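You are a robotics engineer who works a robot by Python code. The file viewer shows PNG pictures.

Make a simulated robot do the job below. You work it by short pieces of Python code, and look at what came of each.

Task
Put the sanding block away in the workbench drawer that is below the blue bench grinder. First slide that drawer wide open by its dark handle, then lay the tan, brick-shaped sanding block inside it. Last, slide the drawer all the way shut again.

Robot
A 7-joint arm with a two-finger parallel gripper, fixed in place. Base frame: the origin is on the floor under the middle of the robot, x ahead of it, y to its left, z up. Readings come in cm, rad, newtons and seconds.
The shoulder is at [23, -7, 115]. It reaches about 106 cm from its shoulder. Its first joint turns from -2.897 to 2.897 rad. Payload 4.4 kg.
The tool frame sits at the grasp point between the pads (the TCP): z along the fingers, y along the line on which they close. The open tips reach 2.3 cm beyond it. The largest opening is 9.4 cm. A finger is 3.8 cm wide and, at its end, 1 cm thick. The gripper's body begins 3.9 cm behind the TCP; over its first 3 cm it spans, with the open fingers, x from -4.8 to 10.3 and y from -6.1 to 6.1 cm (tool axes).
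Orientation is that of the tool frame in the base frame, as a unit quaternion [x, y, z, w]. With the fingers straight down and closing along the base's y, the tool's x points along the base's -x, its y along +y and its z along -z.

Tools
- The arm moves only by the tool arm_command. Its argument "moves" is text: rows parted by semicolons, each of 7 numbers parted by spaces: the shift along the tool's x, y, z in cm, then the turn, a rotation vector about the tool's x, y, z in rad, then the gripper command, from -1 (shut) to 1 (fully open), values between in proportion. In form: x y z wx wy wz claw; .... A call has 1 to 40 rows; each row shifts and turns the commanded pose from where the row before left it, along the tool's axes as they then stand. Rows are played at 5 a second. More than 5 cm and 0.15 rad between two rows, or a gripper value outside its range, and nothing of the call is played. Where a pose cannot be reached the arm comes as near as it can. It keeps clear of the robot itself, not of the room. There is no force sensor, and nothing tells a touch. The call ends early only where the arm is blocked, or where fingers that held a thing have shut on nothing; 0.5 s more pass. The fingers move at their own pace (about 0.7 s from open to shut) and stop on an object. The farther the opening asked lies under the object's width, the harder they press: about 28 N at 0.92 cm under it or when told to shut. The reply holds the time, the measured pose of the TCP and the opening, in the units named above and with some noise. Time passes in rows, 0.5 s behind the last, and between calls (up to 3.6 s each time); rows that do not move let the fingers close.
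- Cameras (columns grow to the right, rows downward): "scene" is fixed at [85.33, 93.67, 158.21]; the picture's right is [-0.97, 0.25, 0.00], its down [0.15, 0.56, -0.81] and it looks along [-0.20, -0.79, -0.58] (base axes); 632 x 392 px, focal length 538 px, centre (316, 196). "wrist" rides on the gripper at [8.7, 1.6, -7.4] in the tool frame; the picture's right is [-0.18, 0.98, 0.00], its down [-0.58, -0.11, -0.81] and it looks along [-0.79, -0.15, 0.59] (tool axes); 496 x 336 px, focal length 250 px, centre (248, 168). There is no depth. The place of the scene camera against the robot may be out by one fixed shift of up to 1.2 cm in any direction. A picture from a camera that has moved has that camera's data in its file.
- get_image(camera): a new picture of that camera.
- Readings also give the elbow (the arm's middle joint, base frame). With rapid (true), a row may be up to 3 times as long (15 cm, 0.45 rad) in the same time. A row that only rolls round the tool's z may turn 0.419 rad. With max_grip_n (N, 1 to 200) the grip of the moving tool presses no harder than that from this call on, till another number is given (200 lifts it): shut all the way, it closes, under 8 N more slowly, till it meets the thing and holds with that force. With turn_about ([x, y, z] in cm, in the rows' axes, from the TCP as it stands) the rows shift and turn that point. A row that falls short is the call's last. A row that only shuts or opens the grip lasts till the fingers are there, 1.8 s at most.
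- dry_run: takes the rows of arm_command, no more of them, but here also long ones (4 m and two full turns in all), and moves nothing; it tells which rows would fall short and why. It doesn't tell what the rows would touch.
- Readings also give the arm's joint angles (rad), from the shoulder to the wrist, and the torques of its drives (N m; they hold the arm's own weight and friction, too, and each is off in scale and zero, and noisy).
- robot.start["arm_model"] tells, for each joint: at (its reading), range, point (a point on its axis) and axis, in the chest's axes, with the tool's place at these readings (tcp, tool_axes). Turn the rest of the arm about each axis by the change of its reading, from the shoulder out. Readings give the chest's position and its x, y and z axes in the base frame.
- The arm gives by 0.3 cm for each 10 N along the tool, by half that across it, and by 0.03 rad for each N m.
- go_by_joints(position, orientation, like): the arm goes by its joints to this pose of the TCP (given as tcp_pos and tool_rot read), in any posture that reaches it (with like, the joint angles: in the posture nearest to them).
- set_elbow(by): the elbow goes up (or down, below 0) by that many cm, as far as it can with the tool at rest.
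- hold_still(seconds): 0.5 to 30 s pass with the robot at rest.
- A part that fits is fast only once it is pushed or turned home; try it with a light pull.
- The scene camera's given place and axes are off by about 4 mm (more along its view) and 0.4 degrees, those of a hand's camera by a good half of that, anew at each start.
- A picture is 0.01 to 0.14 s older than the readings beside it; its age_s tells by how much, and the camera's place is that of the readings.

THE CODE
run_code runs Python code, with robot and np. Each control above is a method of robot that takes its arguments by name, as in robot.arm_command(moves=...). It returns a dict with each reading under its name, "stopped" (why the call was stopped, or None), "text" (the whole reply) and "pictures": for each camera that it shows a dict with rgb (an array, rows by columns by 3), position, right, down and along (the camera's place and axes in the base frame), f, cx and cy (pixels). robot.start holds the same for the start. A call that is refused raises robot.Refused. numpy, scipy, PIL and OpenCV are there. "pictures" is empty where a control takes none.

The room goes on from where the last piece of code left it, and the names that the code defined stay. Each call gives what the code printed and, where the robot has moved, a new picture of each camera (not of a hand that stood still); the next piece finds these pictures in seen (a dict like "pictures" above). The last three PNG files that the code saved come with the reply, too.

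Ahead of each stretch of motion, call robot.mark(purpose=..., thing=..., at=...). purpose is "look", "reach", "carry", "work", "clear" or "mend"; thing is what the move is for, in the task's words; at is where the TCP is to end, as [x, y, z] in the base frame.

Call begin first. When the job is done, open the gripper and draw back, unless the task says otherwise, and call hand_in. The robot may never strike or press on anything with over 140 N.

Request:
begin()

```text
The code runs in /workdir/runs/start0.
t: 0.0
tcp_pos: [46.53, 43.26, 113.96]
tool_rot: [0.0, 1.0, 0.0, 0.0]
finger_gap: 9.41
joint angles: [-1.127, 0.4, 0.009, 1.908, -0.005, 0.834, 1.138]
joint torques: [0.8, -19.52, 0.16, -8.91, 0.07, -0.03, 0.04]
elbow: [32.55, 12.92, 156.52]
chest position: [23.14, 0.1, 114.92]
chest axes: [[1.0, 0.0004, -0.001], [-0.0004, 1.0, -0.0005], [0.001, 0.0005, 1.0]]
at 0 s; pictures: scene, wrist
```

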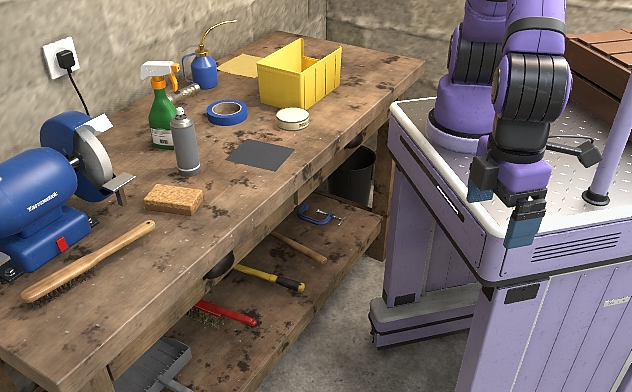

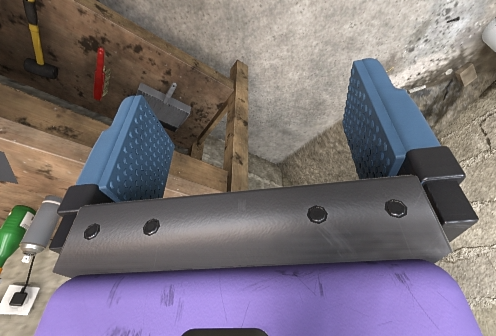

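```python
from PIL import Image
import json
s=robot.start
for k,v in s.items():
    if k not in('pictures',): print(k, v)
for c,p in s['pictures'].items():
    print(c,{k:(v if k!='rgb' else v.shape) for k,v in p.items()})
def up(p,name,box=None,k=3):
    im=Image.fromarray(np.asarray(p['rgb']).astype(np.uint8))
    if box: im=im.crop(box)
    im=im.resize((int(im.width*k),int(im.height*k)),Image.LANCZOS); im.save(name)
up(s['pictures']['scene'],'a.png',k=2.5)
up(s['pictures']['scene'],'b.png',box=(100,150,340,330),k=6)
up(s['pictures']['wrist'],'c.png',k=2.5)
```

```text
stopped None
text t: 0.0
tcp_pos: [46.53, 43.26, 113.96]
tool_rot: [0.0, 1.0, 0.0, 0.0]
finger_gap: 9.41
joint angles: [-1.127, 0.4, 0.009, 1.908, -0.005, 0.834, 1.138]
joint torques: [0.8, -19.52, 0.16, -8.91, 0.07, -0.03, 0.04]
elbow: [32.55, 12.92, 156.52]
chest position: [23.14, 0.1, 114.92]
chest axes: [[1.0, 0.0004, -0.001], [-0.0004, 1.0, -0.0005], [0.001, 0.0005, 1.0]]
t 0.0
tcp_pos [46.53, 43.26, 113.96]
tool_rot [0.0, 1.0, 0.0, 0.0]
finger_gap 9.41
joint angles [-1.127, 0.4, 0.009, 1.908, -0.005, 0.834, 1.138]
joint torques [0.8, -19.52, 0.16, -8.91, 0.07, -0.03, 0.04]
elbow [32.55, 12.92, 156.52]
chest position [23.14, 0.1, 114.92]
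chest axes [[1.0, 0.0004, -0.001], [-0.0004, 1.0, -0.0005], [0.001, 0.0005, 1.0]]
arm_model {'at': [-1.12696, 0.4002, 0.00942, 1.90747, -0.00506, 0.83357, 1.13865], 'range': [[-2.86234, 2.86234], [-1.46608, 2.05949], [-2.56563, 2.56563], [0.03491, 2.56563], [-2.86234, 2.86234], [-2.00713, 2.00713], [-3.00197, 3.00197]], 'point': [[-0.1, -7.05, -15.95], [-0.12, -7.06, 0.05], [2.21, -2.14, 12.94], [9.26, 12.83, 41.39], [14.57, 24.28, 35.61], [23.3, 43.21, 16.73], [23.31, 43.21, 9.73]], 'axis': [[0.001, 0.0005, -1.0], [-0.9031, 0.4295, -0.0007], [0.1664, 0.3514, 0.9213], [-0.9068, 0.4216, 0.003], [0.3106, 0.673, -0.6713], [-0.9082, 0.4185, -0.0008], [0.0012, 0.0008, -1.0]], 'slides': [False, False, False, False, False, False, False], 'tcp': [23.32, 43.22, -0.97], 'tool_axes': [[-1.0, -0.0003, -0.0012], [-0.0003, 1.0, 0.0008], [0.0012, 0.0008, -1.0]]}
scene {'position': array([ 85.33,  93.67, 158.21]), 'right': array([-0.968 ,  0.2508,  0.    ]), 'down': array([ 0.1463,  0.5646, -0.8123]), 'along': array([-0.2037, -0.7863, -0.5833]), 'f': 538.5, 'cx': 316.0, 'cy': 196.0, 'age_s': 0.117, 'rgb': (392, 632, 3)}
wrist {'position': array([ 37.83,  45.  , 121.22]), 'right': array([ 0.1841,  0.9829, -0.0012]), 'down': array([ 0.5818, -0.108 ,  0.8061]), 'along': array([ 0.7922, -0.1491, -0.5918]), 'f': 250.2, 'cx': 248.0, 'cy': 168.0, 'age_s': 0.137, 'rgb': (336, 496, 3)}
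at 0 s; pictures: a.png, b.png, c.png
```

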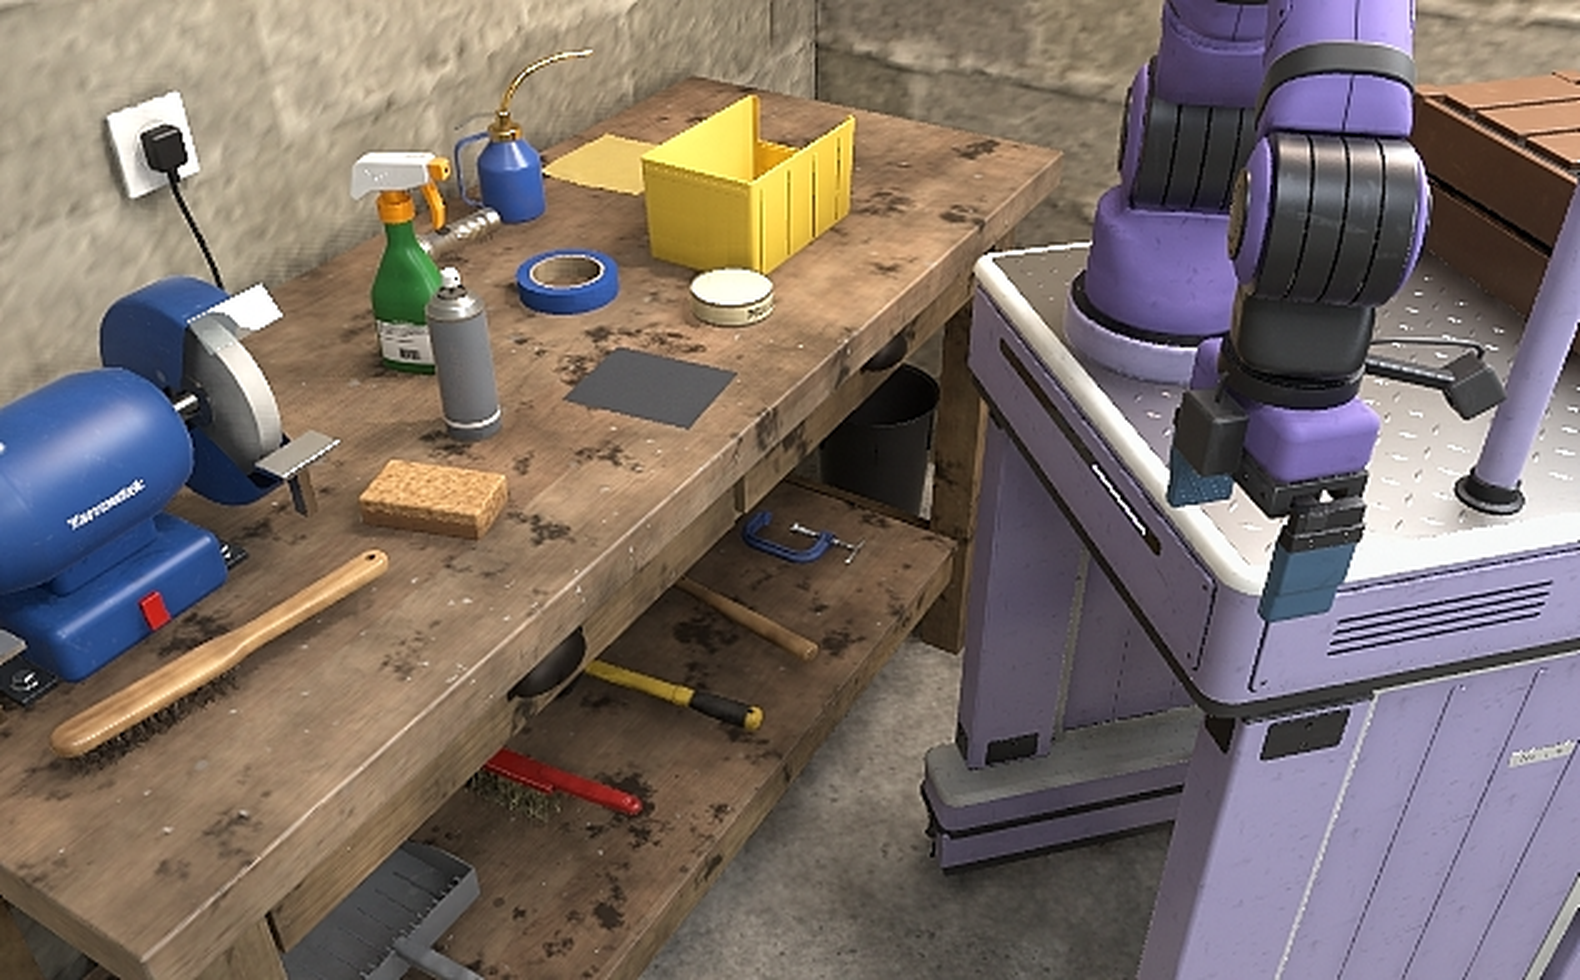

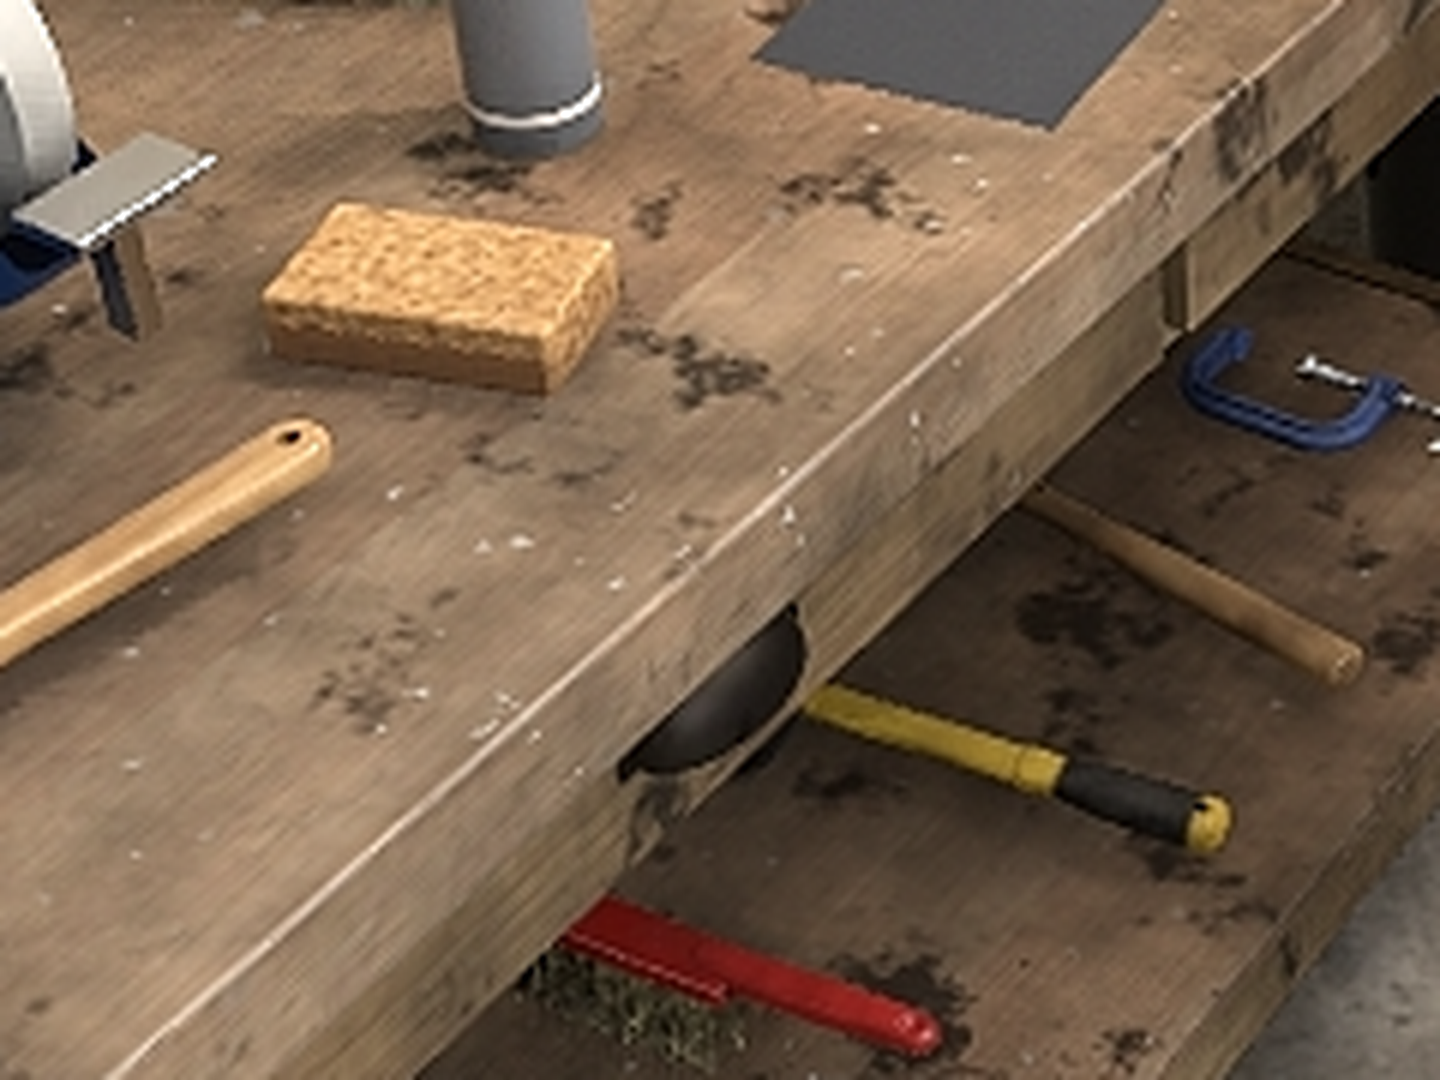

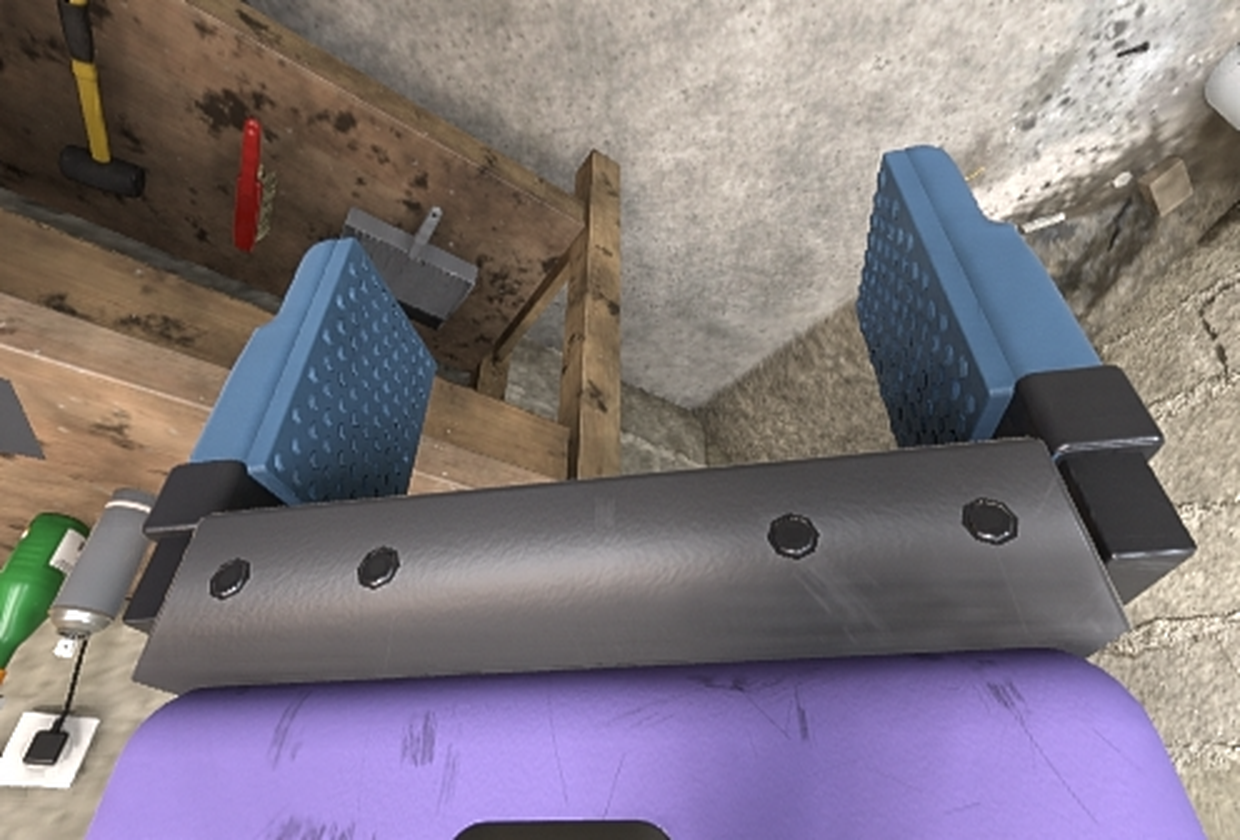

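```python
from scipy.spatial.transform import Rotation as R
np.set_printoptions(precision=2,suppress=True)
S0=s['pictures']['scene'];W0=s['pictures']['wrist']
def ray(p,u,v):
    d=np.array(p['along'])+np.array(p['right'])*(u-p['cx'])/p['f']+np.array(p['down'])*(v-p['cy'])/p['f']
    return np.array(p['position'],float),d/np.linalg.norm(d)
def tri(*obs):
    A=np.zeros((3,3));b=np.zeros(3);rs=[]
    for p,u,v in obs:
        o,d=ray(p,u,v);M=np.eye(3)-np.outer(d,d);A+=M;b+=M@o;rs.append((o,M))
    x=np.linalg.solve(A,b)
    return x,[round(float(np.linalg.norm(M@(x-o))),2) for o,M in rs]
def onz(p,u,v,z):
    o,d=ray(p,u,v);return o+d*(z-o[2])/d[2]
def onplane(p,u,v,p0,n):
    o,d=ray(p,u,v);return o+d*np.dot(np.array(p0)-o,n)/np.dot(d,n)
def proj(p,X):
    d=np.array(X,float)-p['position'];z=d@p['along']
    return np.array([p['cx']+p['f']*(d@p['right'])/z,p['cy']+p['f']*(d@p['down'])/z])
k=2.5
for n,a,b in [('paper1',(691,428),(10,380)),('paper2',(566,400),(45,458)),('red',(640,805),(252,120)),('nozzle',(450,275),(65,648)),('hammer',(693,700),(84,62)),('plug',(163,147),(45,745))]:
    print(n,tri((S0,a[0]/k,a[1]/k),(W0,b[0]/k,b[1]/k)))
up(W0,'a.png',box=(0,60,260,336),k=5)
up(S0,'b.png',box=(0,230,260,392),k=6)
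up(S0,'c.png',box=(270,40,450,250),k=6)
```

```text
paper1 (array([ 67.59, -12.16,  88.26]), [0.34, 0.34])
paper2 (array([ 78.44, -20.57,  88.04]), [0.32, 0.32])
red (array([ 75.15, -17.38,  31.67]), [0.44, 0.44])
nozzle (array([ 87.48, -17.88, 103.98]), [0.36, 0.36])
hammer (array([ 64.82, -38.23,  27.25]), [0.16, 0.16])
plug (array([113.49, -45.99, 107.54]), [0.46, 0.46])
at 0 s; pictures: a.png, b.png, c.png
```

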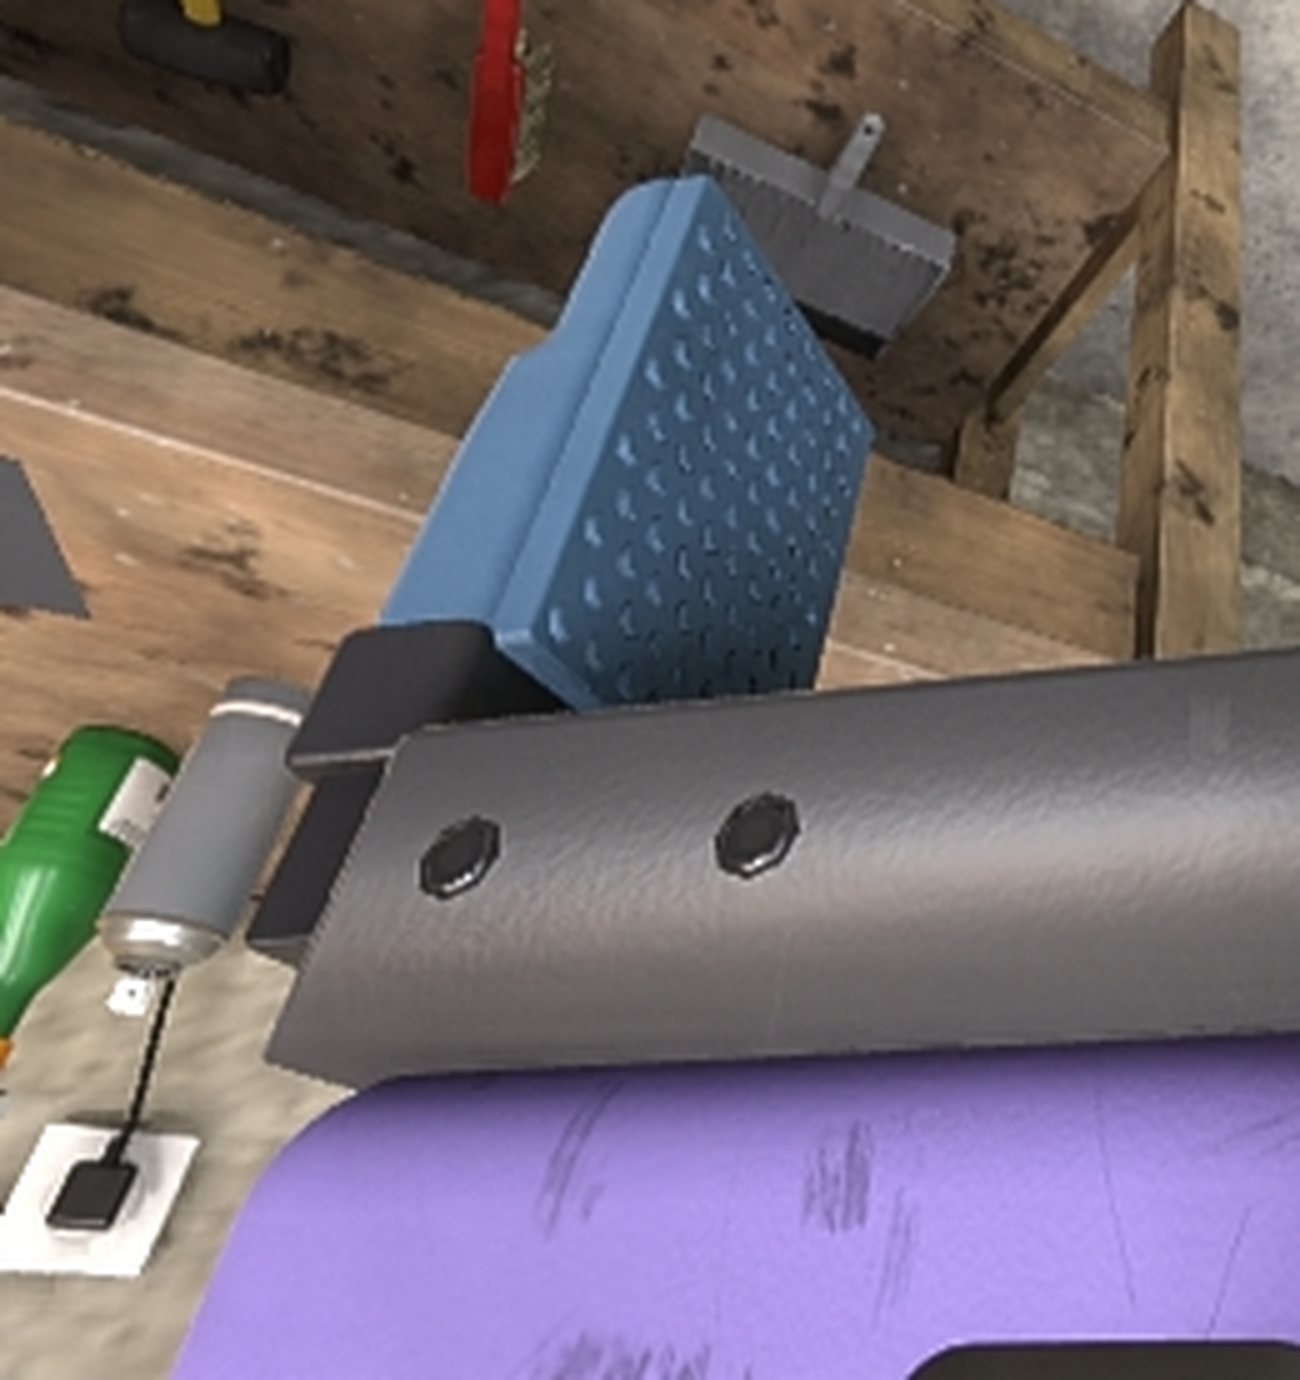

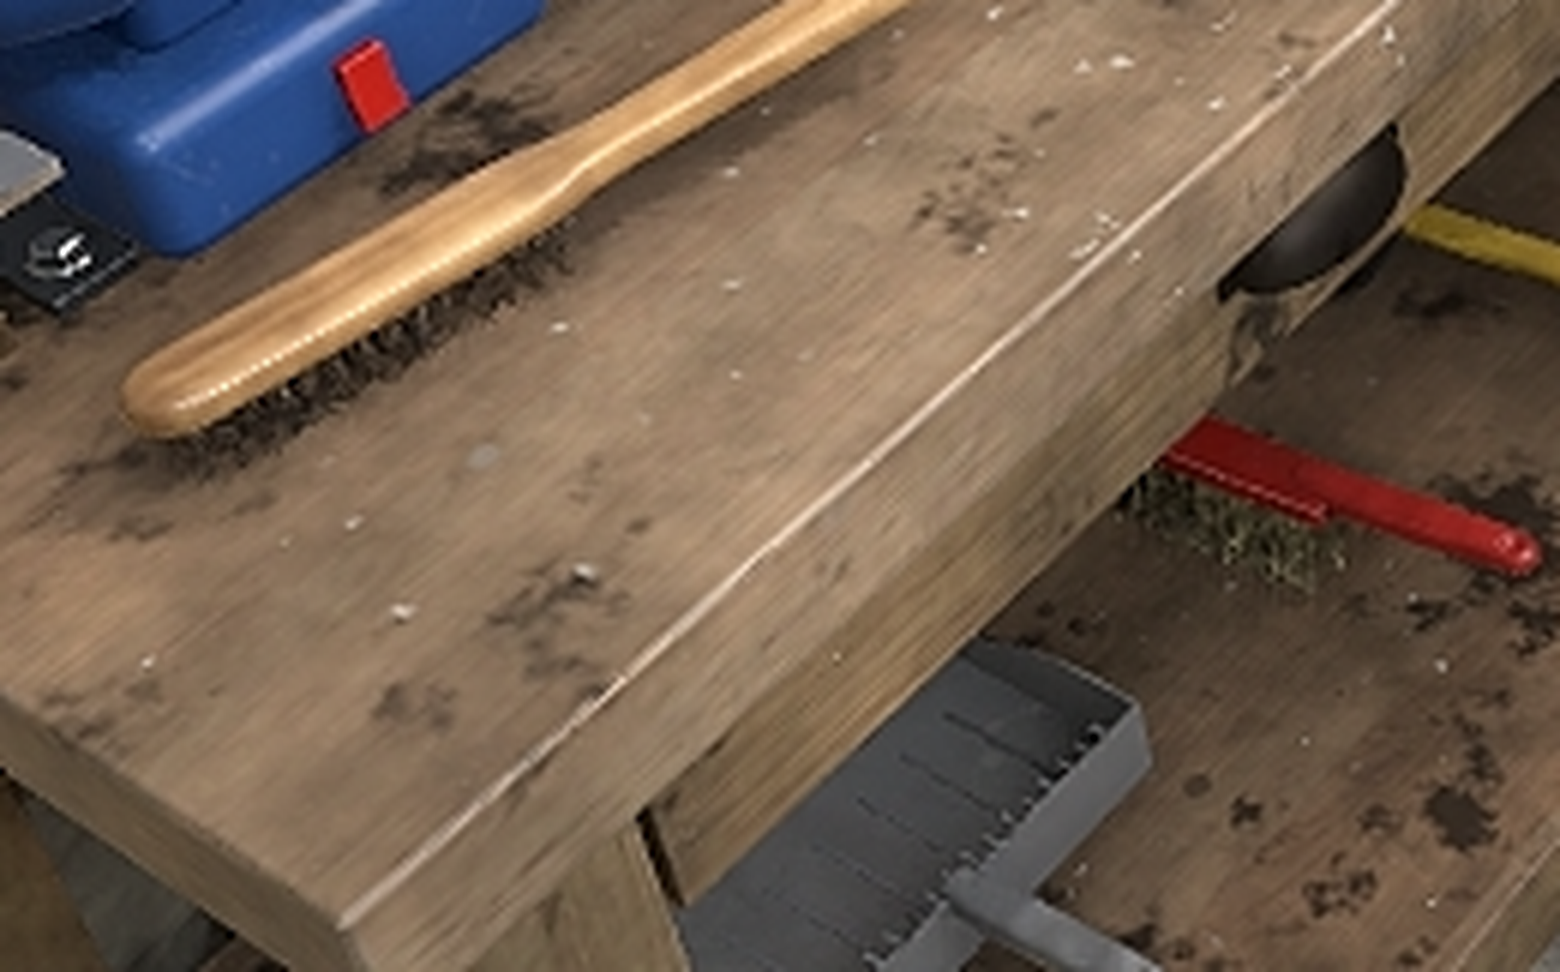

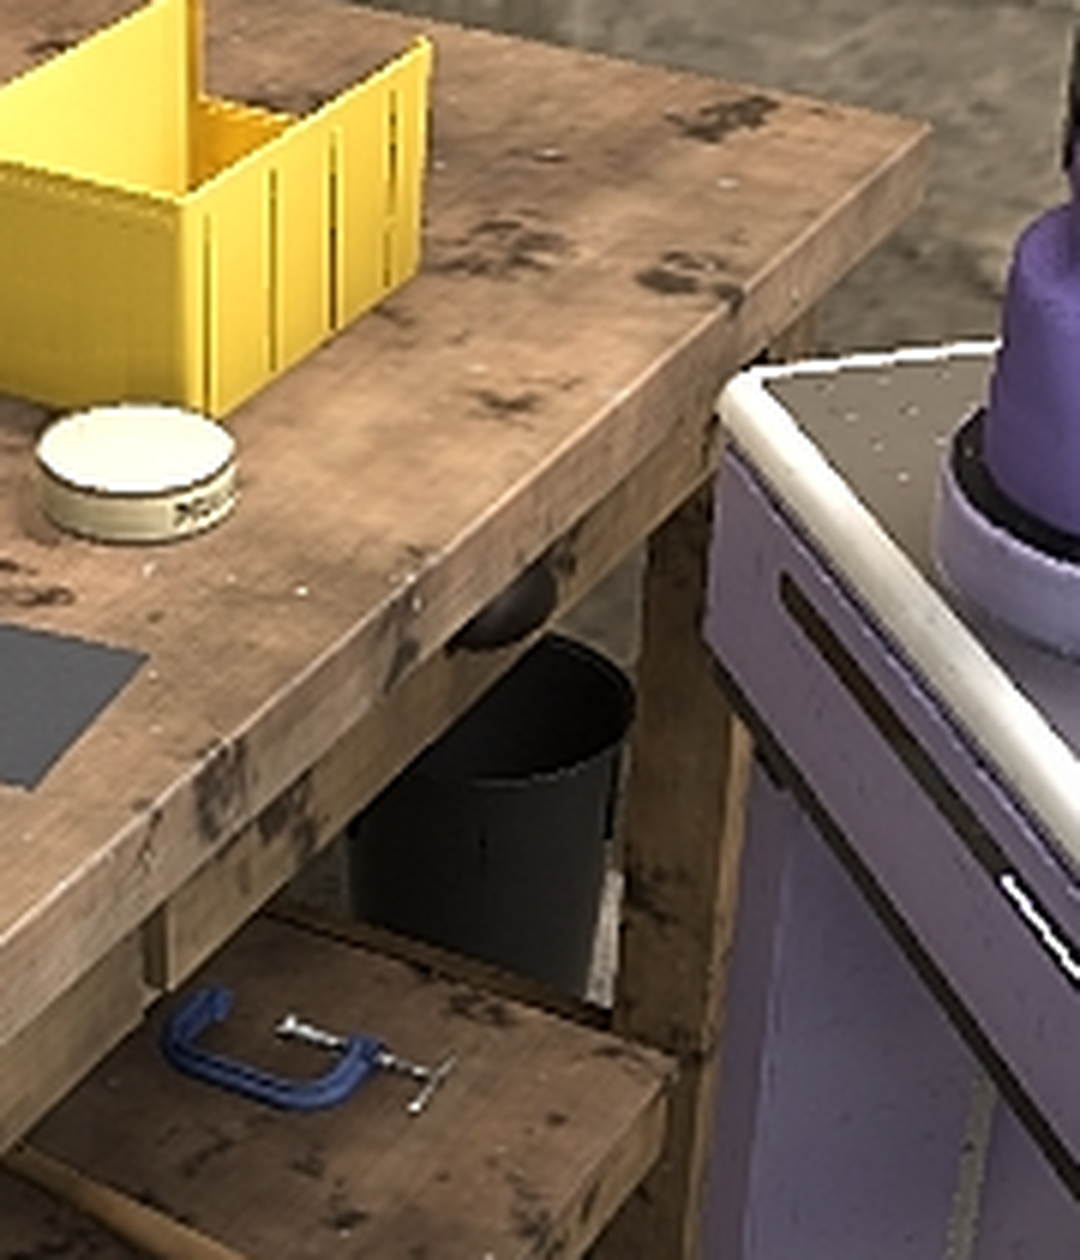

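```python
ZT=88.1
c1=onz(S0,340/6,230+925/6,ZT);c2=onz(S0,270+930/6,40+125/6,ZT);c3=onz(S0,1395/6,230+3/6,ZT)
print(c1,c2,c3)
w1=onz(W0,0,60+388/5,ZT);w2=onz(W0,420/5,60+520/5,ZT);w3=onz(W0,940/5,60+678/5,ZT);print(w1,w2,w3)
e=(c1-c2);e/=np.linalg.norm(e);print(e,np.degrees(np.arctan2(e[1],e[0])), np.degrees(np.arctan2(*(w3-w1)[[1,0]])))
n=np.array([-e[1],e[0],0]);print('out normal',n)
def B(X): d=np.array(X)-c1;return np.array([d@e,d@n,X[2]])
# drawer lower corner next to leg
print('corner',tri((S0,683/6,230+903/6),(W0,1137/5,60+555/5)), B(tri((S0,683/6,230+903/6),(W0,1137/5,60+555/5))[0]))
for off in(0,-2,-3,-4):
    print('off',off)
    for nm,uv in [('top lower edge',(640/6,230+805/6)),('top lower edge',(1395/6,230+125/6)),('drawer low L',(683/6,230+903/6)),('drawer low R',(100+1165/6,150+355/6)),('hL',(1220/6,230+303/6)),('hR',(1395/6,230+125/6))]:
        print(' ',nm,B(onplane(S0,*uv,c1+n*off,n)))
    print('  W low edge',B(onplane(W0,0,60+115/5,c1+n*off,n)),B(onplane(W0,545/5,60+325/5,c1+n*off,n)),B(onplane(W0,0,60+285/5,c1+n*off,n)))
# block
for nm,uv in [('bl',(268,357)),('br',(548,393)),('brr',(620,298))]:
    X=onz(S0,100+uv[0]/6,150+uv[1]/6,ZT);print(nm,X,B(X))
for h in(2.5,3,3.5):
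  for nm,uv in [('tl',(263,295)),('tr',(545,335)),('trr',(615,240)),('tll',(338,203))]:
    X=onz(S0,100+uv[0]/6,150+uv[1]/6,ZT+h);print(h,nm,X,B(X))
```

```text
[110.68  36.28  88.1 ] [  4.7  -68.44  88.1 ] [80.45  6.6  88.1 ]
[63.76 -8.4  88.1 ] [74.15  1.58 88.1 ] [91.35 18.86 88.1 ]
[0.71 0.7  0.  ] 44.65429659688598 44.64761364501917
out normal [-0.7   0.71  0.  ]
corner (array([106.45,  24.45,  70.67]), [0.47, 0.47]) [-11.33  -5.44  70.67]
off 0
  top lower edge [-8.24  0.   83.47]
  top lower edge [-41.79   0.    82.94]
  drawer low L [-8.45 -0.   78.79]
  drawer low R [-65.53  -0.    78.49]
  hL [-32.37   0.    82.28]
  hR [-41.79   0.    82.94]
  W low edge [-71.12  -0.    74.52] [-49.28  -0.    74.47] [-67.3    0.    82.82]
off -2
  top lower edge [-9.28 -2.   80.92]
  top lower edge [-43.98  -2.    80.37]
  drawer low L [-9.5  -2.   76.08]
  drawer low R [-68.53  -2.    75.77]
  hL [-34.24  -2.    79.69]
  hR [-43.98  -2.    80.37]
  W low edge [-72.01  -2.    72.89] [-49.4   -2.    72.84] [-68.05  -2.    81.48]
off -3
  top lower edge [-9.8  -3.   79.64]
  top lower edge [-45.07  -3.    79.09]
  drawer low L [-10.02  -3.    74.72]
  drawer low R [-70.03  -3.    74.41]
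  hL [-35.17  -3.    78.4 ]
  hR [-45.07  -3.    79.09]
  W low edge [-72.45  -3.    72.08] [-49.47  -3.    72.02] [-68.43  -3.    80.82]
off -4
  top lower edge [-10.32  -4.    78.37]
  top lower edge [-46.16  -4.    77.81]
  drawer low L [-10.55  -4.    73.37]
  drawer low R [-71.52  -4.    73.05]
  hL [-36.1  -4.   77.1]
  hR [-46.16  -4.    77.81]
  W low edge [-72.89  -4.    71.26] [-49.53  -4.    71.21] [-68.8   -4.    80.15]
bl [97.87 -5.28 88.1 ] [-38.32 -20.55  88.1 ]
br [88.27 -0.61 88.1 ] [-41.87 -10.49  88.1 ]
brr [85.31 -5.74 88.1 ] [-47.59 -12.06  88.1 ]
2.5 tl [97.59 -5.57 90.6 ] [-38.73 -20.57  90.6 ]
2.5 tr [88.04 -0.63 90.6 ] [-42.05 -10.34  90.6 ]
2.5 trr [85.18 -5.87 90.6 ] [-47.77 -12.06  90.6 ]
2.5 tll [ 94.91 -10.86  90.6 ] [-44.35 -22.44  90.6 ]
3 tl [97.5  -4.83 91.1 ] [-38.28 -19.98  91.1 ]
3 tr [88.02  0.06 91.1 ] [-41.58  -9.83  91.1 ]
3 trr [85.18 -5.13 91.1 ] [-47.25 -11.53  91.1 ]
3 tll [ 94.83 -10.08  91.1 ] [-43.86 -21.84  91.1 ]
3.5 tl [97.41 -4.1  91.6 ] [-37.82 -19.39  91.6 ]
3.5 tr [88.    0.76 91.6 ] [-41.1   -9.32  91.6 ]
3.5 trr [85.18 -4.4  91.6 ] [-46.73 -11.01  91.6 ]
3.5 tll [94.76 -9.31 91.6 ] [-43.37 -21.24  91.6 ]
at 0 s; pictures: none, as the robot has not moved
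```

```python
from PIL import ImageDraw
def over(p,name,pts,box=None,k=4,lines=()):
    im=Image.fromarray(np.asarray(p['rgb']).astype(np.uint8))
    if box is None: box=(0,0,im.width,im.height)
    im=im.crop(box);im=im.resize((int(im.width*k),int(im.height*k)),Image.LANCZOS);d=ImageDraw.Draw(im)
    f=lambda X:(proj(p,X)-np.array(box[:2]))*k
    for X in pts:
        u,v=f(X);d.ellipse([u-3,v-3,u+3,v+3],outline=(255,0,0))
    for L in lines:
        d.line([tuple(f(X)) for X in L],fill=(0,255,0))
    im.save(name)
def avg(cam,N=8):
    ps=[robot.get_image(camera=cam)['pictures'][cam] for i in range(N)]
    p=dict(ps[-1]);p['rgb']=np.mean([q['rgb'] for q in ps],0)
    for kk in('position','right','down','along'):p[kk]=np.mean([q[kk] for q in ps],0)
    return p
r=robot.get_image(camera='scene');print(r['text'])
S0=avg('scene',6)
T=np.array(s['tcp_pos'])
pts=[T+[dx,dy,-2.3] for dx in(-1.9,1.9) for dy in(-5.7,-4.7,4.7,5.7)]
over(S0,'a.png',pts,box=(440,120,620,270),k=8)
up(S0,'b.png',box=(190,235,250,295),k=18)
up(S0,'c.png',box=(350,60,632,392),k=4)
print(robot.get_image(camera='scene')['text'])
```

```text
taken
taken
at 0 s; pictures: a.png, b.png, c.png
```

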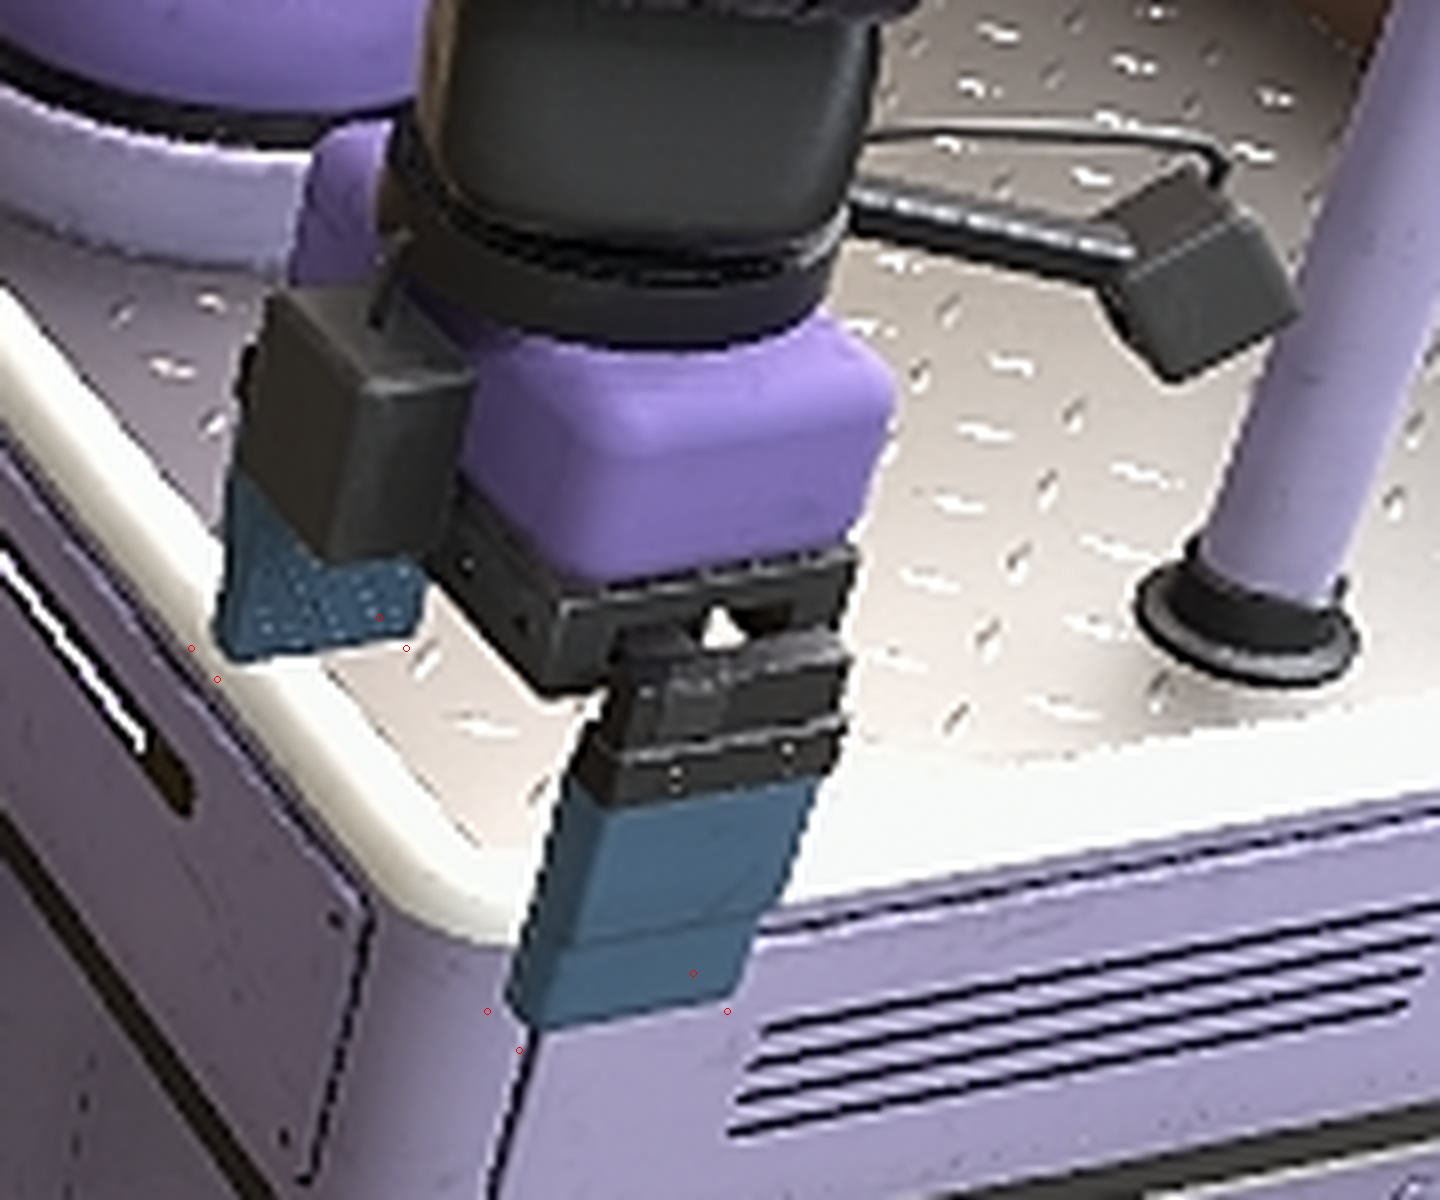

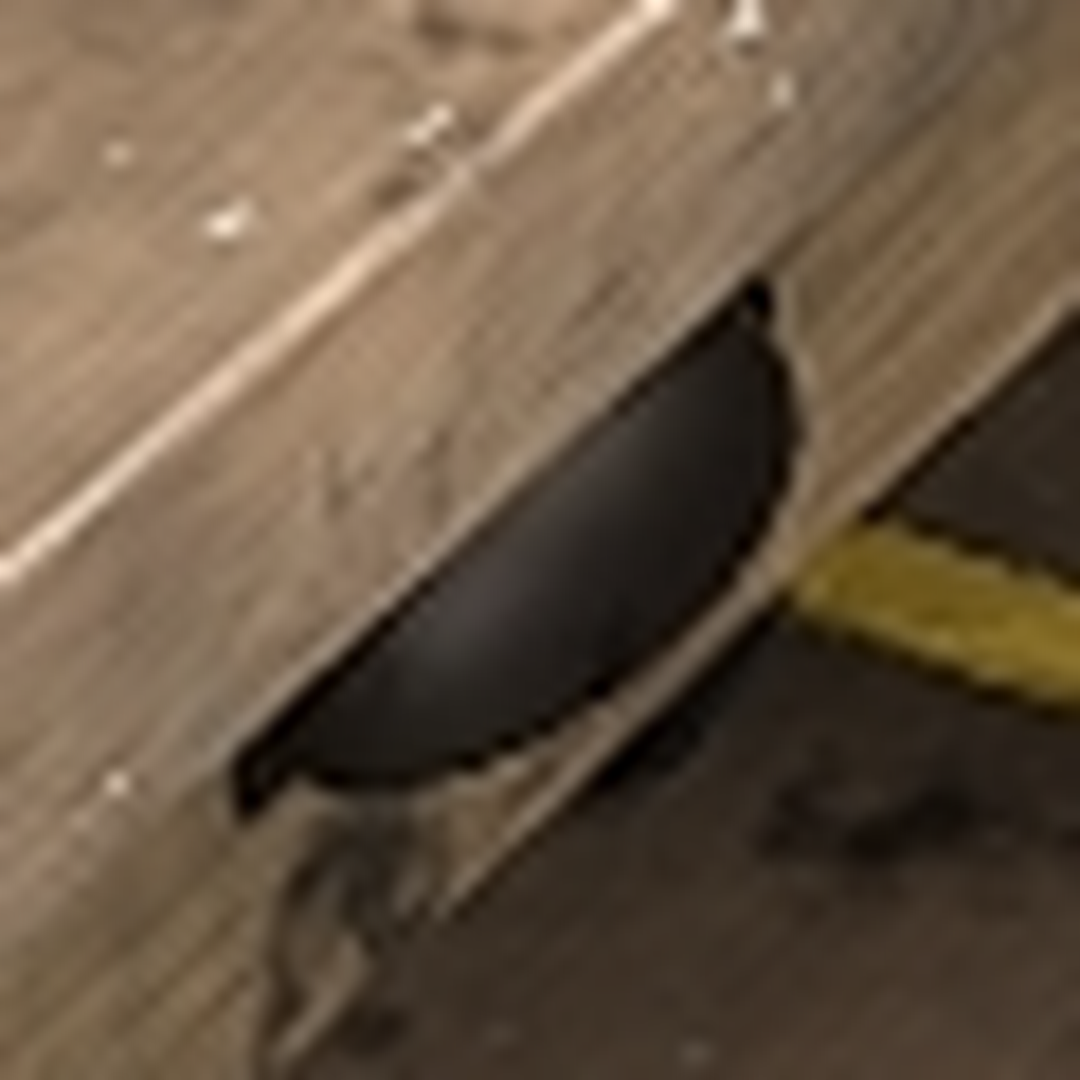

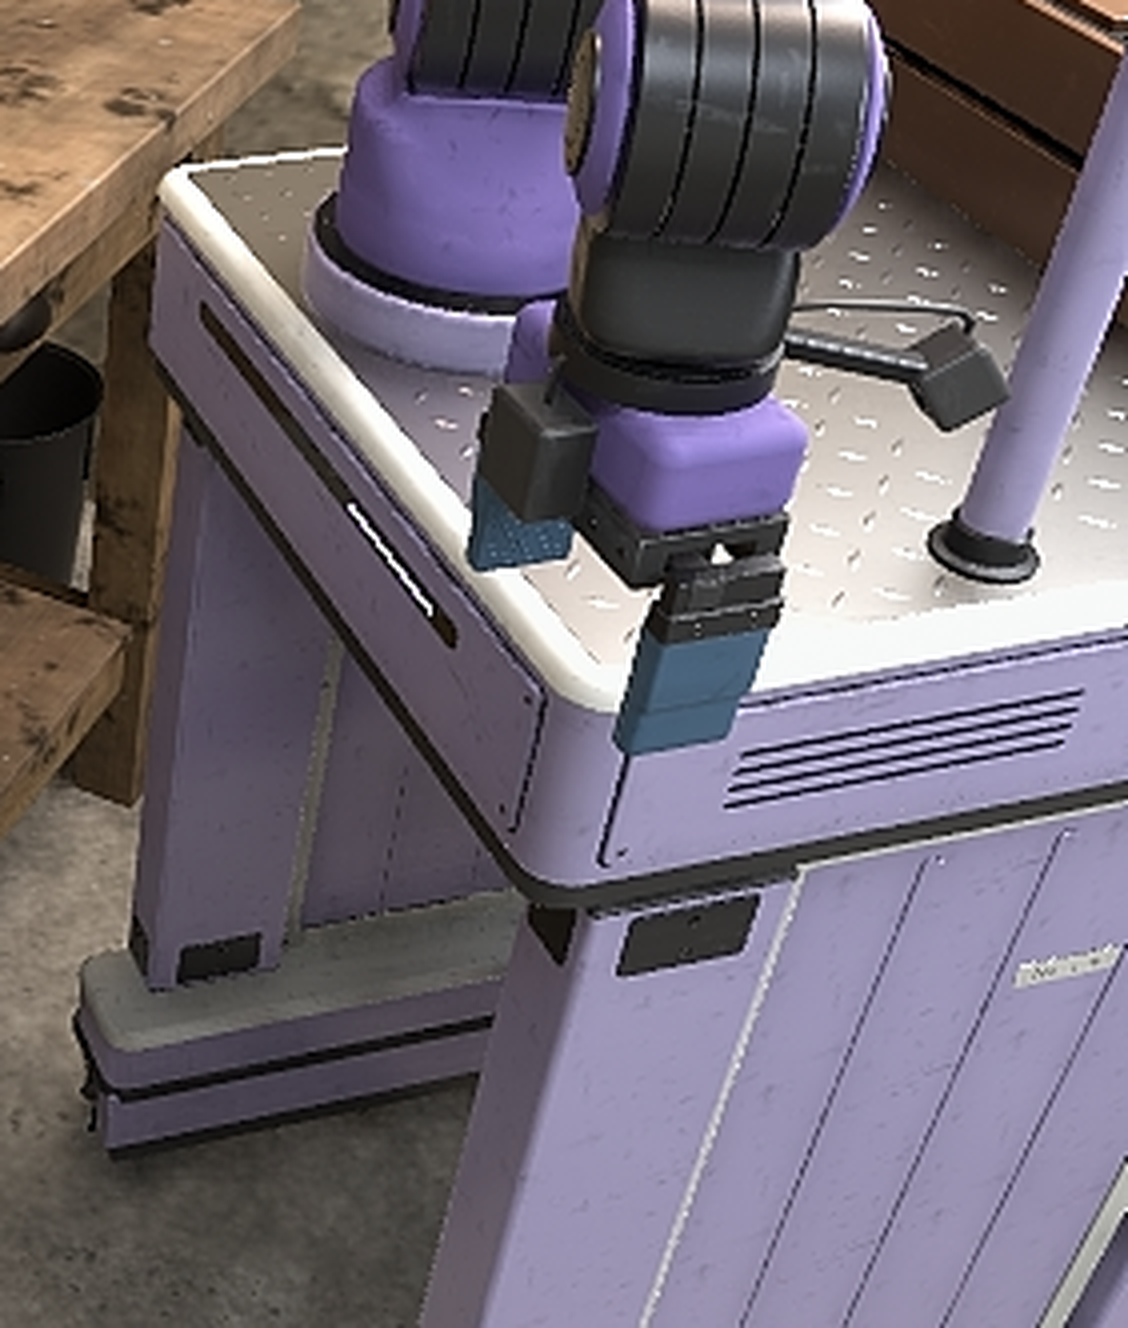

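```python
for z in(88,90,92,94,96):
    print(z,onz(S0,350+165/4,60+168/4,z),onz(S0,350+570/4,60+715/4,z),onz(S0,350+440/4,60+370/4,z))
print('foot',onz(S0,350+108/4,60+1160/4,0))
am=s['arm_model'];CP=np.array(s['chest position']);CA=np.array(s['chest axes']).T
q0=np.array(am['at']);PT=np.array(am['point']);AX=np.array(am['axis']);RNG=np.array(am['range'])
def fk(q):
    Rm=np.eye(3);t=np.zeros(3);ps=[]
    for i in range(7):
        ps.append(Rm@PT[i]+t)
        Ri=R.from_rotvec(AX[i]/np.linalg.norm(AX[i])*(q[i]-q0[i])).as_matrix()
        t=Rm@(PT[i]-Ri@PT[i])+t;Rm=Rm@Ri
    return CP+CA@(Rm@am['tcp']+t),CA@Rm@np.array(am['tool_axes']).T,[CP+CA@p for p in ps]
from scipy.optimize import least_squares
def ik(P,M,qi,w=0.02):
    def f(q):
        p,m,_=fk(q);return np.r_[p-P,30*R.from_matrix(m@M.T).as_rotvec(),w*(q-qi)]
    r=least_squares(f,np.clip(qi,RNG[:,0]+1e-3,RNG[:,1]-1e-3),bounds=(RNG[:,0],RNG[:,1]));return r.x,np.linalg.norm(r.fun[:6])
Z=np.array([0,0,1.])
def Wd(b): return np.array([c1[0],c1[1],0])+e*b[0]+n*b[1]+Z*b[2]
def Mh(pitch,sx=1):
    z=-n*np.cos(pitch)+Z*np.sin(pitch);x=e*sx;return np.c_[x,np.cross(z,x),z]
for sx in(1,-1):
 for pit in(-30,0,20,40,60):
  for d in(-2,15,30):
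    q,err=ik(Wd([-42,d,76]),Mh(np.radians(pit),sx),q0);ps=fk(q)[2]
    print(sx,pit,d,q,round(err,2),'elb',ps[3],'wr',ps[5],B(ps[5]))
for d in(-4,-5,-6):
    a=onplane(S0,190+245/18,235+822/18,c1+n*d,n);b=onplane(S0,190+772/18,235+320/18,c1+n*d,n)
    print(d,B(a),B(b),[B(onz(S0,190+u/18,235+v/18,a[2])) for u,v in[(295,780),(400,792),(500,757),(600,700),(700,617),(770,530),(803,430)]])
```

```text
88 [ 27.36 -41.47  88.  ] [30.12 22.21 88.  ] [ 20.99 -10.06  88.  ]
90 [ 29.02 -37.62  90.  ] [31.7  24.25 90.  ] [22.83 -7.11 90.  ]
92 [ 30.67 -33.77  92.  ] [33.27 26.29 92.  ] [24.66 -4.15 92.  ]
94 [ 32.32 -29.92  94.  ] [34.84 28.32 94.  ] [26.49 -1.2  94.  ]
96 [ 33.97 -26.07  96.  ] [36.41 30.36 96.  ] [28.32  1.76 96.  ]
foot [ 32.66 -22.02   0.  ]
1 -30 -2 [-0.8   1.33 -0.42  1.8   1.5  -0.64  1.56] 0.0 elb [ 56.36  25.02 122.59] wr [71.44 16.24 84.85] [-42.    13.33  84.85]
1 -30 15 [-0.99  1.27 -0.25  1.87  1.74 -0.81  1.52] 0.0 elb [ 48.99  30.69 125.01] wr [59.49 28.34 84.85] [-42.    30.33  84.85]
1 -30 30 [-1.11  1.25 -0.06  1.82  1.94 -1.01  1.47] 0.0 elb [ 43.41  33.8  125.72] wr [48.95 39.01 84.85] [-42.    45.33  84.85]
1 0 -2 [-0.86  1.52 -0.43  1.66  1.62 -1.14  1.58] 0.0 elb [ 54.84  27.37 113.64] wr [69.77 17.93 76.  ] [-42.   15.7  76. ]
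1 0 15 [-1.09  1.47 -0.31  1.72  1.85 -1.27  1.53] 0.0 elb [ 45.8   33.95 115.6 ] wr [57.83 30.02 76.  ] [-42.   32.7  76. ]
1 0 30 [-1.24  1.45 -0.16  1.64  2.02 -1.45  1.46] 0.0 elb [ 39.04  37.01 116.58] wr [47.28 40.7  76.  ] [-42.   47.7  76. ]
1 20 -2 [-0.85  1.65 -0.45  1.52  1.67 -1.47  1.56] 0.0 elb [ 54.86  26.51 107.31] wr [70.52 17.17 69.95] [-42.    14.63  69.95]
1 20 15 [-1.11  1.62 -0.35  1.59  1.9  -1.57  1.51] 0.0 elb [ 44.89  34.   108.92] wr [58.58 29.27 69.95] [-42.    31.63  69.95]
1 20 30 [-1.28  1.59 -0.23  1.52  2.04 -1.73  1.43] 0.0 elb [ 37.37  37.34 110.05] wr [48.03 39.94 69.95] [-42.    46.63  69.95]
1 40 -2 [-0.79  1.78 -0.47  1.35  1.67 -1.81  1.53] 0.0 elb [ 55.94  23.58 101.69] wr [72.68 14.99 64.63] [-42.    11.56  64.63]
1 40 15 [-1.1   1.75 -0.42  1.45  1.91 -1.86  1.48] 0.0 elb [ 45.02  32.52 102.73] wr [60.73 27.08 64.63] [-42.    28.56  64.63]
1 40 30 [-1.3   1.72 -0.32  1.41  2.04 -1.99  1.38] 0.0 elb [ 36.6   36.46 103.89] wr [50.19 37.75 64.63] [-42.    43.56  64.63]
1 60 -2 [-0.8   1.95 -0.67  1.17  1.77 -2.01  1.45] 0.0 elb [54.15 21.51 94.64] wr [75.99 11.64 60.67] [-42.     6.85  60.67]
1 60 15 [-1.18  1.94 -0.65  1.32  2.03 -2.01  1.38] 0.0 elb [41.61 31.04 94.9 ] wr [64.04 23.73 60.67] [-42.    23.85  60.67]
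1 60 30 [-1.51  1.97 -0.7   1.32  2.23 -2.01  1.15] 0.0 elb [28.35 34.45 93.77] wr [53.5  34.4  60.67] [-42.    38.85  60.67]
-1 -30 -2 [-1.19  1.64 -0.93  1.79 -0.53  0.11  0.82] 0.0 elb [ 43.24  34.86 109.06] wr [71.44 16.25 84.85] [-42.    13.33  84.85]
-1 -30 15 [-1.39  1.47 -0.71  1.87 -0.72  0.38  1.09] 0.0 elb [ 34.25  38.48 116.28] wr [59.49 28.34 84.85] [-42.    30.33  84.85]
-1 -30 30 [-1.45  1.34 -0.47  1.82 -0.76  0.7   1.19] 0.0 elb [ 30.29  38.76 121.99] wr [48.95 39.01 84.85] [-42.    45.33  84.85]
-1 0 -2 [-1.16  1.74 -0.81  1.66 -1.1   0.74  1.44] 0.0 elb [ 43.86  33.63 104.46] wr [69.77 17.93 76.  ] [-42.   15.7  76. ]
-1 0 15 [-1.37  1.61 -0.63  1.72 -0.94  0.95  1.35] 0.0 elb [ 34.6   38.08 109.52] wr [57.83 30.02 76.  ] [-42.   32.7  76. ]
-1 0 30 [-1.51  1.54 -0.48  1.64 -0.81  1.19  1.27] 0.0 elb [ 27.97  39.55 112.79] wr [47.28 40.7  76.  ] [-42.   47.7  76. ]
-1 20 -2 [-1.13  1.86 -0.81  1.52 -1.06  1.1   1.44] 0.0 elb [44.34 31.5  98.88] wr [70.52 17.17 69.94] [-42.    14.63  69.94]
-1 20 15 [-1.37  1.76 -0.65  1.58 -0.93  1.28  1.36] 0.0 elb [ 34.54  36.82 103.01] wr [58.58 29.26 69.94] [-42.    31.63  69.94]
-1 20 30 [-1.52  1.69 -0.52  1.52 -0.83  1.49  1.26] 0.0 elb [ 27.41  38.79 106.02] wr [48.03 39.93 69.94] [-42.    46.63  69.94]
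-1 40 -2 [-1.07  2.   -0.87  1.35 -1.03  1.44  1.41] 0.0 elb [45.51 27.92 93.29] wr [72.69 14.98 64.62] [-42.    11.56  64.62]
-1 40 15 [-1.34  1.9  -0.71  1.45 -0.93  1.58  1.34] 0.0 elb [35.43 34.36 96.78] wr [60.74 27.08 64.62] [-42.    28.56  64.62]
-1 40 30 [-1.51  1.83 -0.59  1.41 -0.86  1.77  1.23] 0.0 elb [27.88 37.03 99.69] wr [50.2  37.75 64.62] [-42.    43.56  64.62]
-1 60 -2 [-0.93  2.06 -0.87  1.17 -1.15  1.84  1.39] 0.0 elb [49.6 23.  90.7] wr [76.   11.63 60.67] [-42.     6.85  60.67]
-1 60 15 [-1.28  2.03 -0.79  1.32 -0.96  1.88  1.29] 0.0 elb [37.27 31.04 91.62] wr [64.05 23.73 60.67] [-42.    23.85  60.67]
-1 60 30 [-1.51  1.97 -0.7   1.32 -0.91  2.01  1.15] 0.0 elb [28.36 34.45 93.77] wr [53.51 34.4  60.67] [-42.    38.85  60.67]
-4 [-36.17  -4.    76.99] [-46.21  -4.    77.19] [array([-37.01,  -3.95,  76.99]), array([-37.49,  -2.75,  76.99]), array([-38.56,  -2.11,  76.99]), array([-39.93,  -1.7 ,  76.99]), array([-41.67,  -1.57,  76.99]), array([-43.32,  -1.8 ,  76.99]), array([-44.96,  -2.56,  76.99])]
-5 [-37.1  -5.   75.7] [-47.31  -5.    75.89] [array([-37.96,  -4.95,  75.7 ]), array([-38.45,  -3.73,  75.7 ]), array([-39.53,  -3.08,  75.7 ]), array([-40.92,  -2.67,  75.7 ]), array([-42.69,  -2.53,  75.7 ]), array([-44.37,  -2.76,  75.7 ]), array([-46.03,  -3.54,  75.7 ])]
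-6 [-38.04  -6.    74.4 ] [-48.4  -6.   74.6] [array([-38.91,  -5.95,  74.4 ]), array([-39.4 ,  -4.71,  74.4 ]), array([-40.5 ,  -4.05,  74.4 ]), array([-41.91,  -3.63,  74.4 ]), array([-43.71,  -3.49,  74.4 ]), array([-45.42,  -3.73,  74.4 ]), array([-47.11,  -4.52,  74.4 ])]
at 0 s; pictures: none, as the robot has not moved
```

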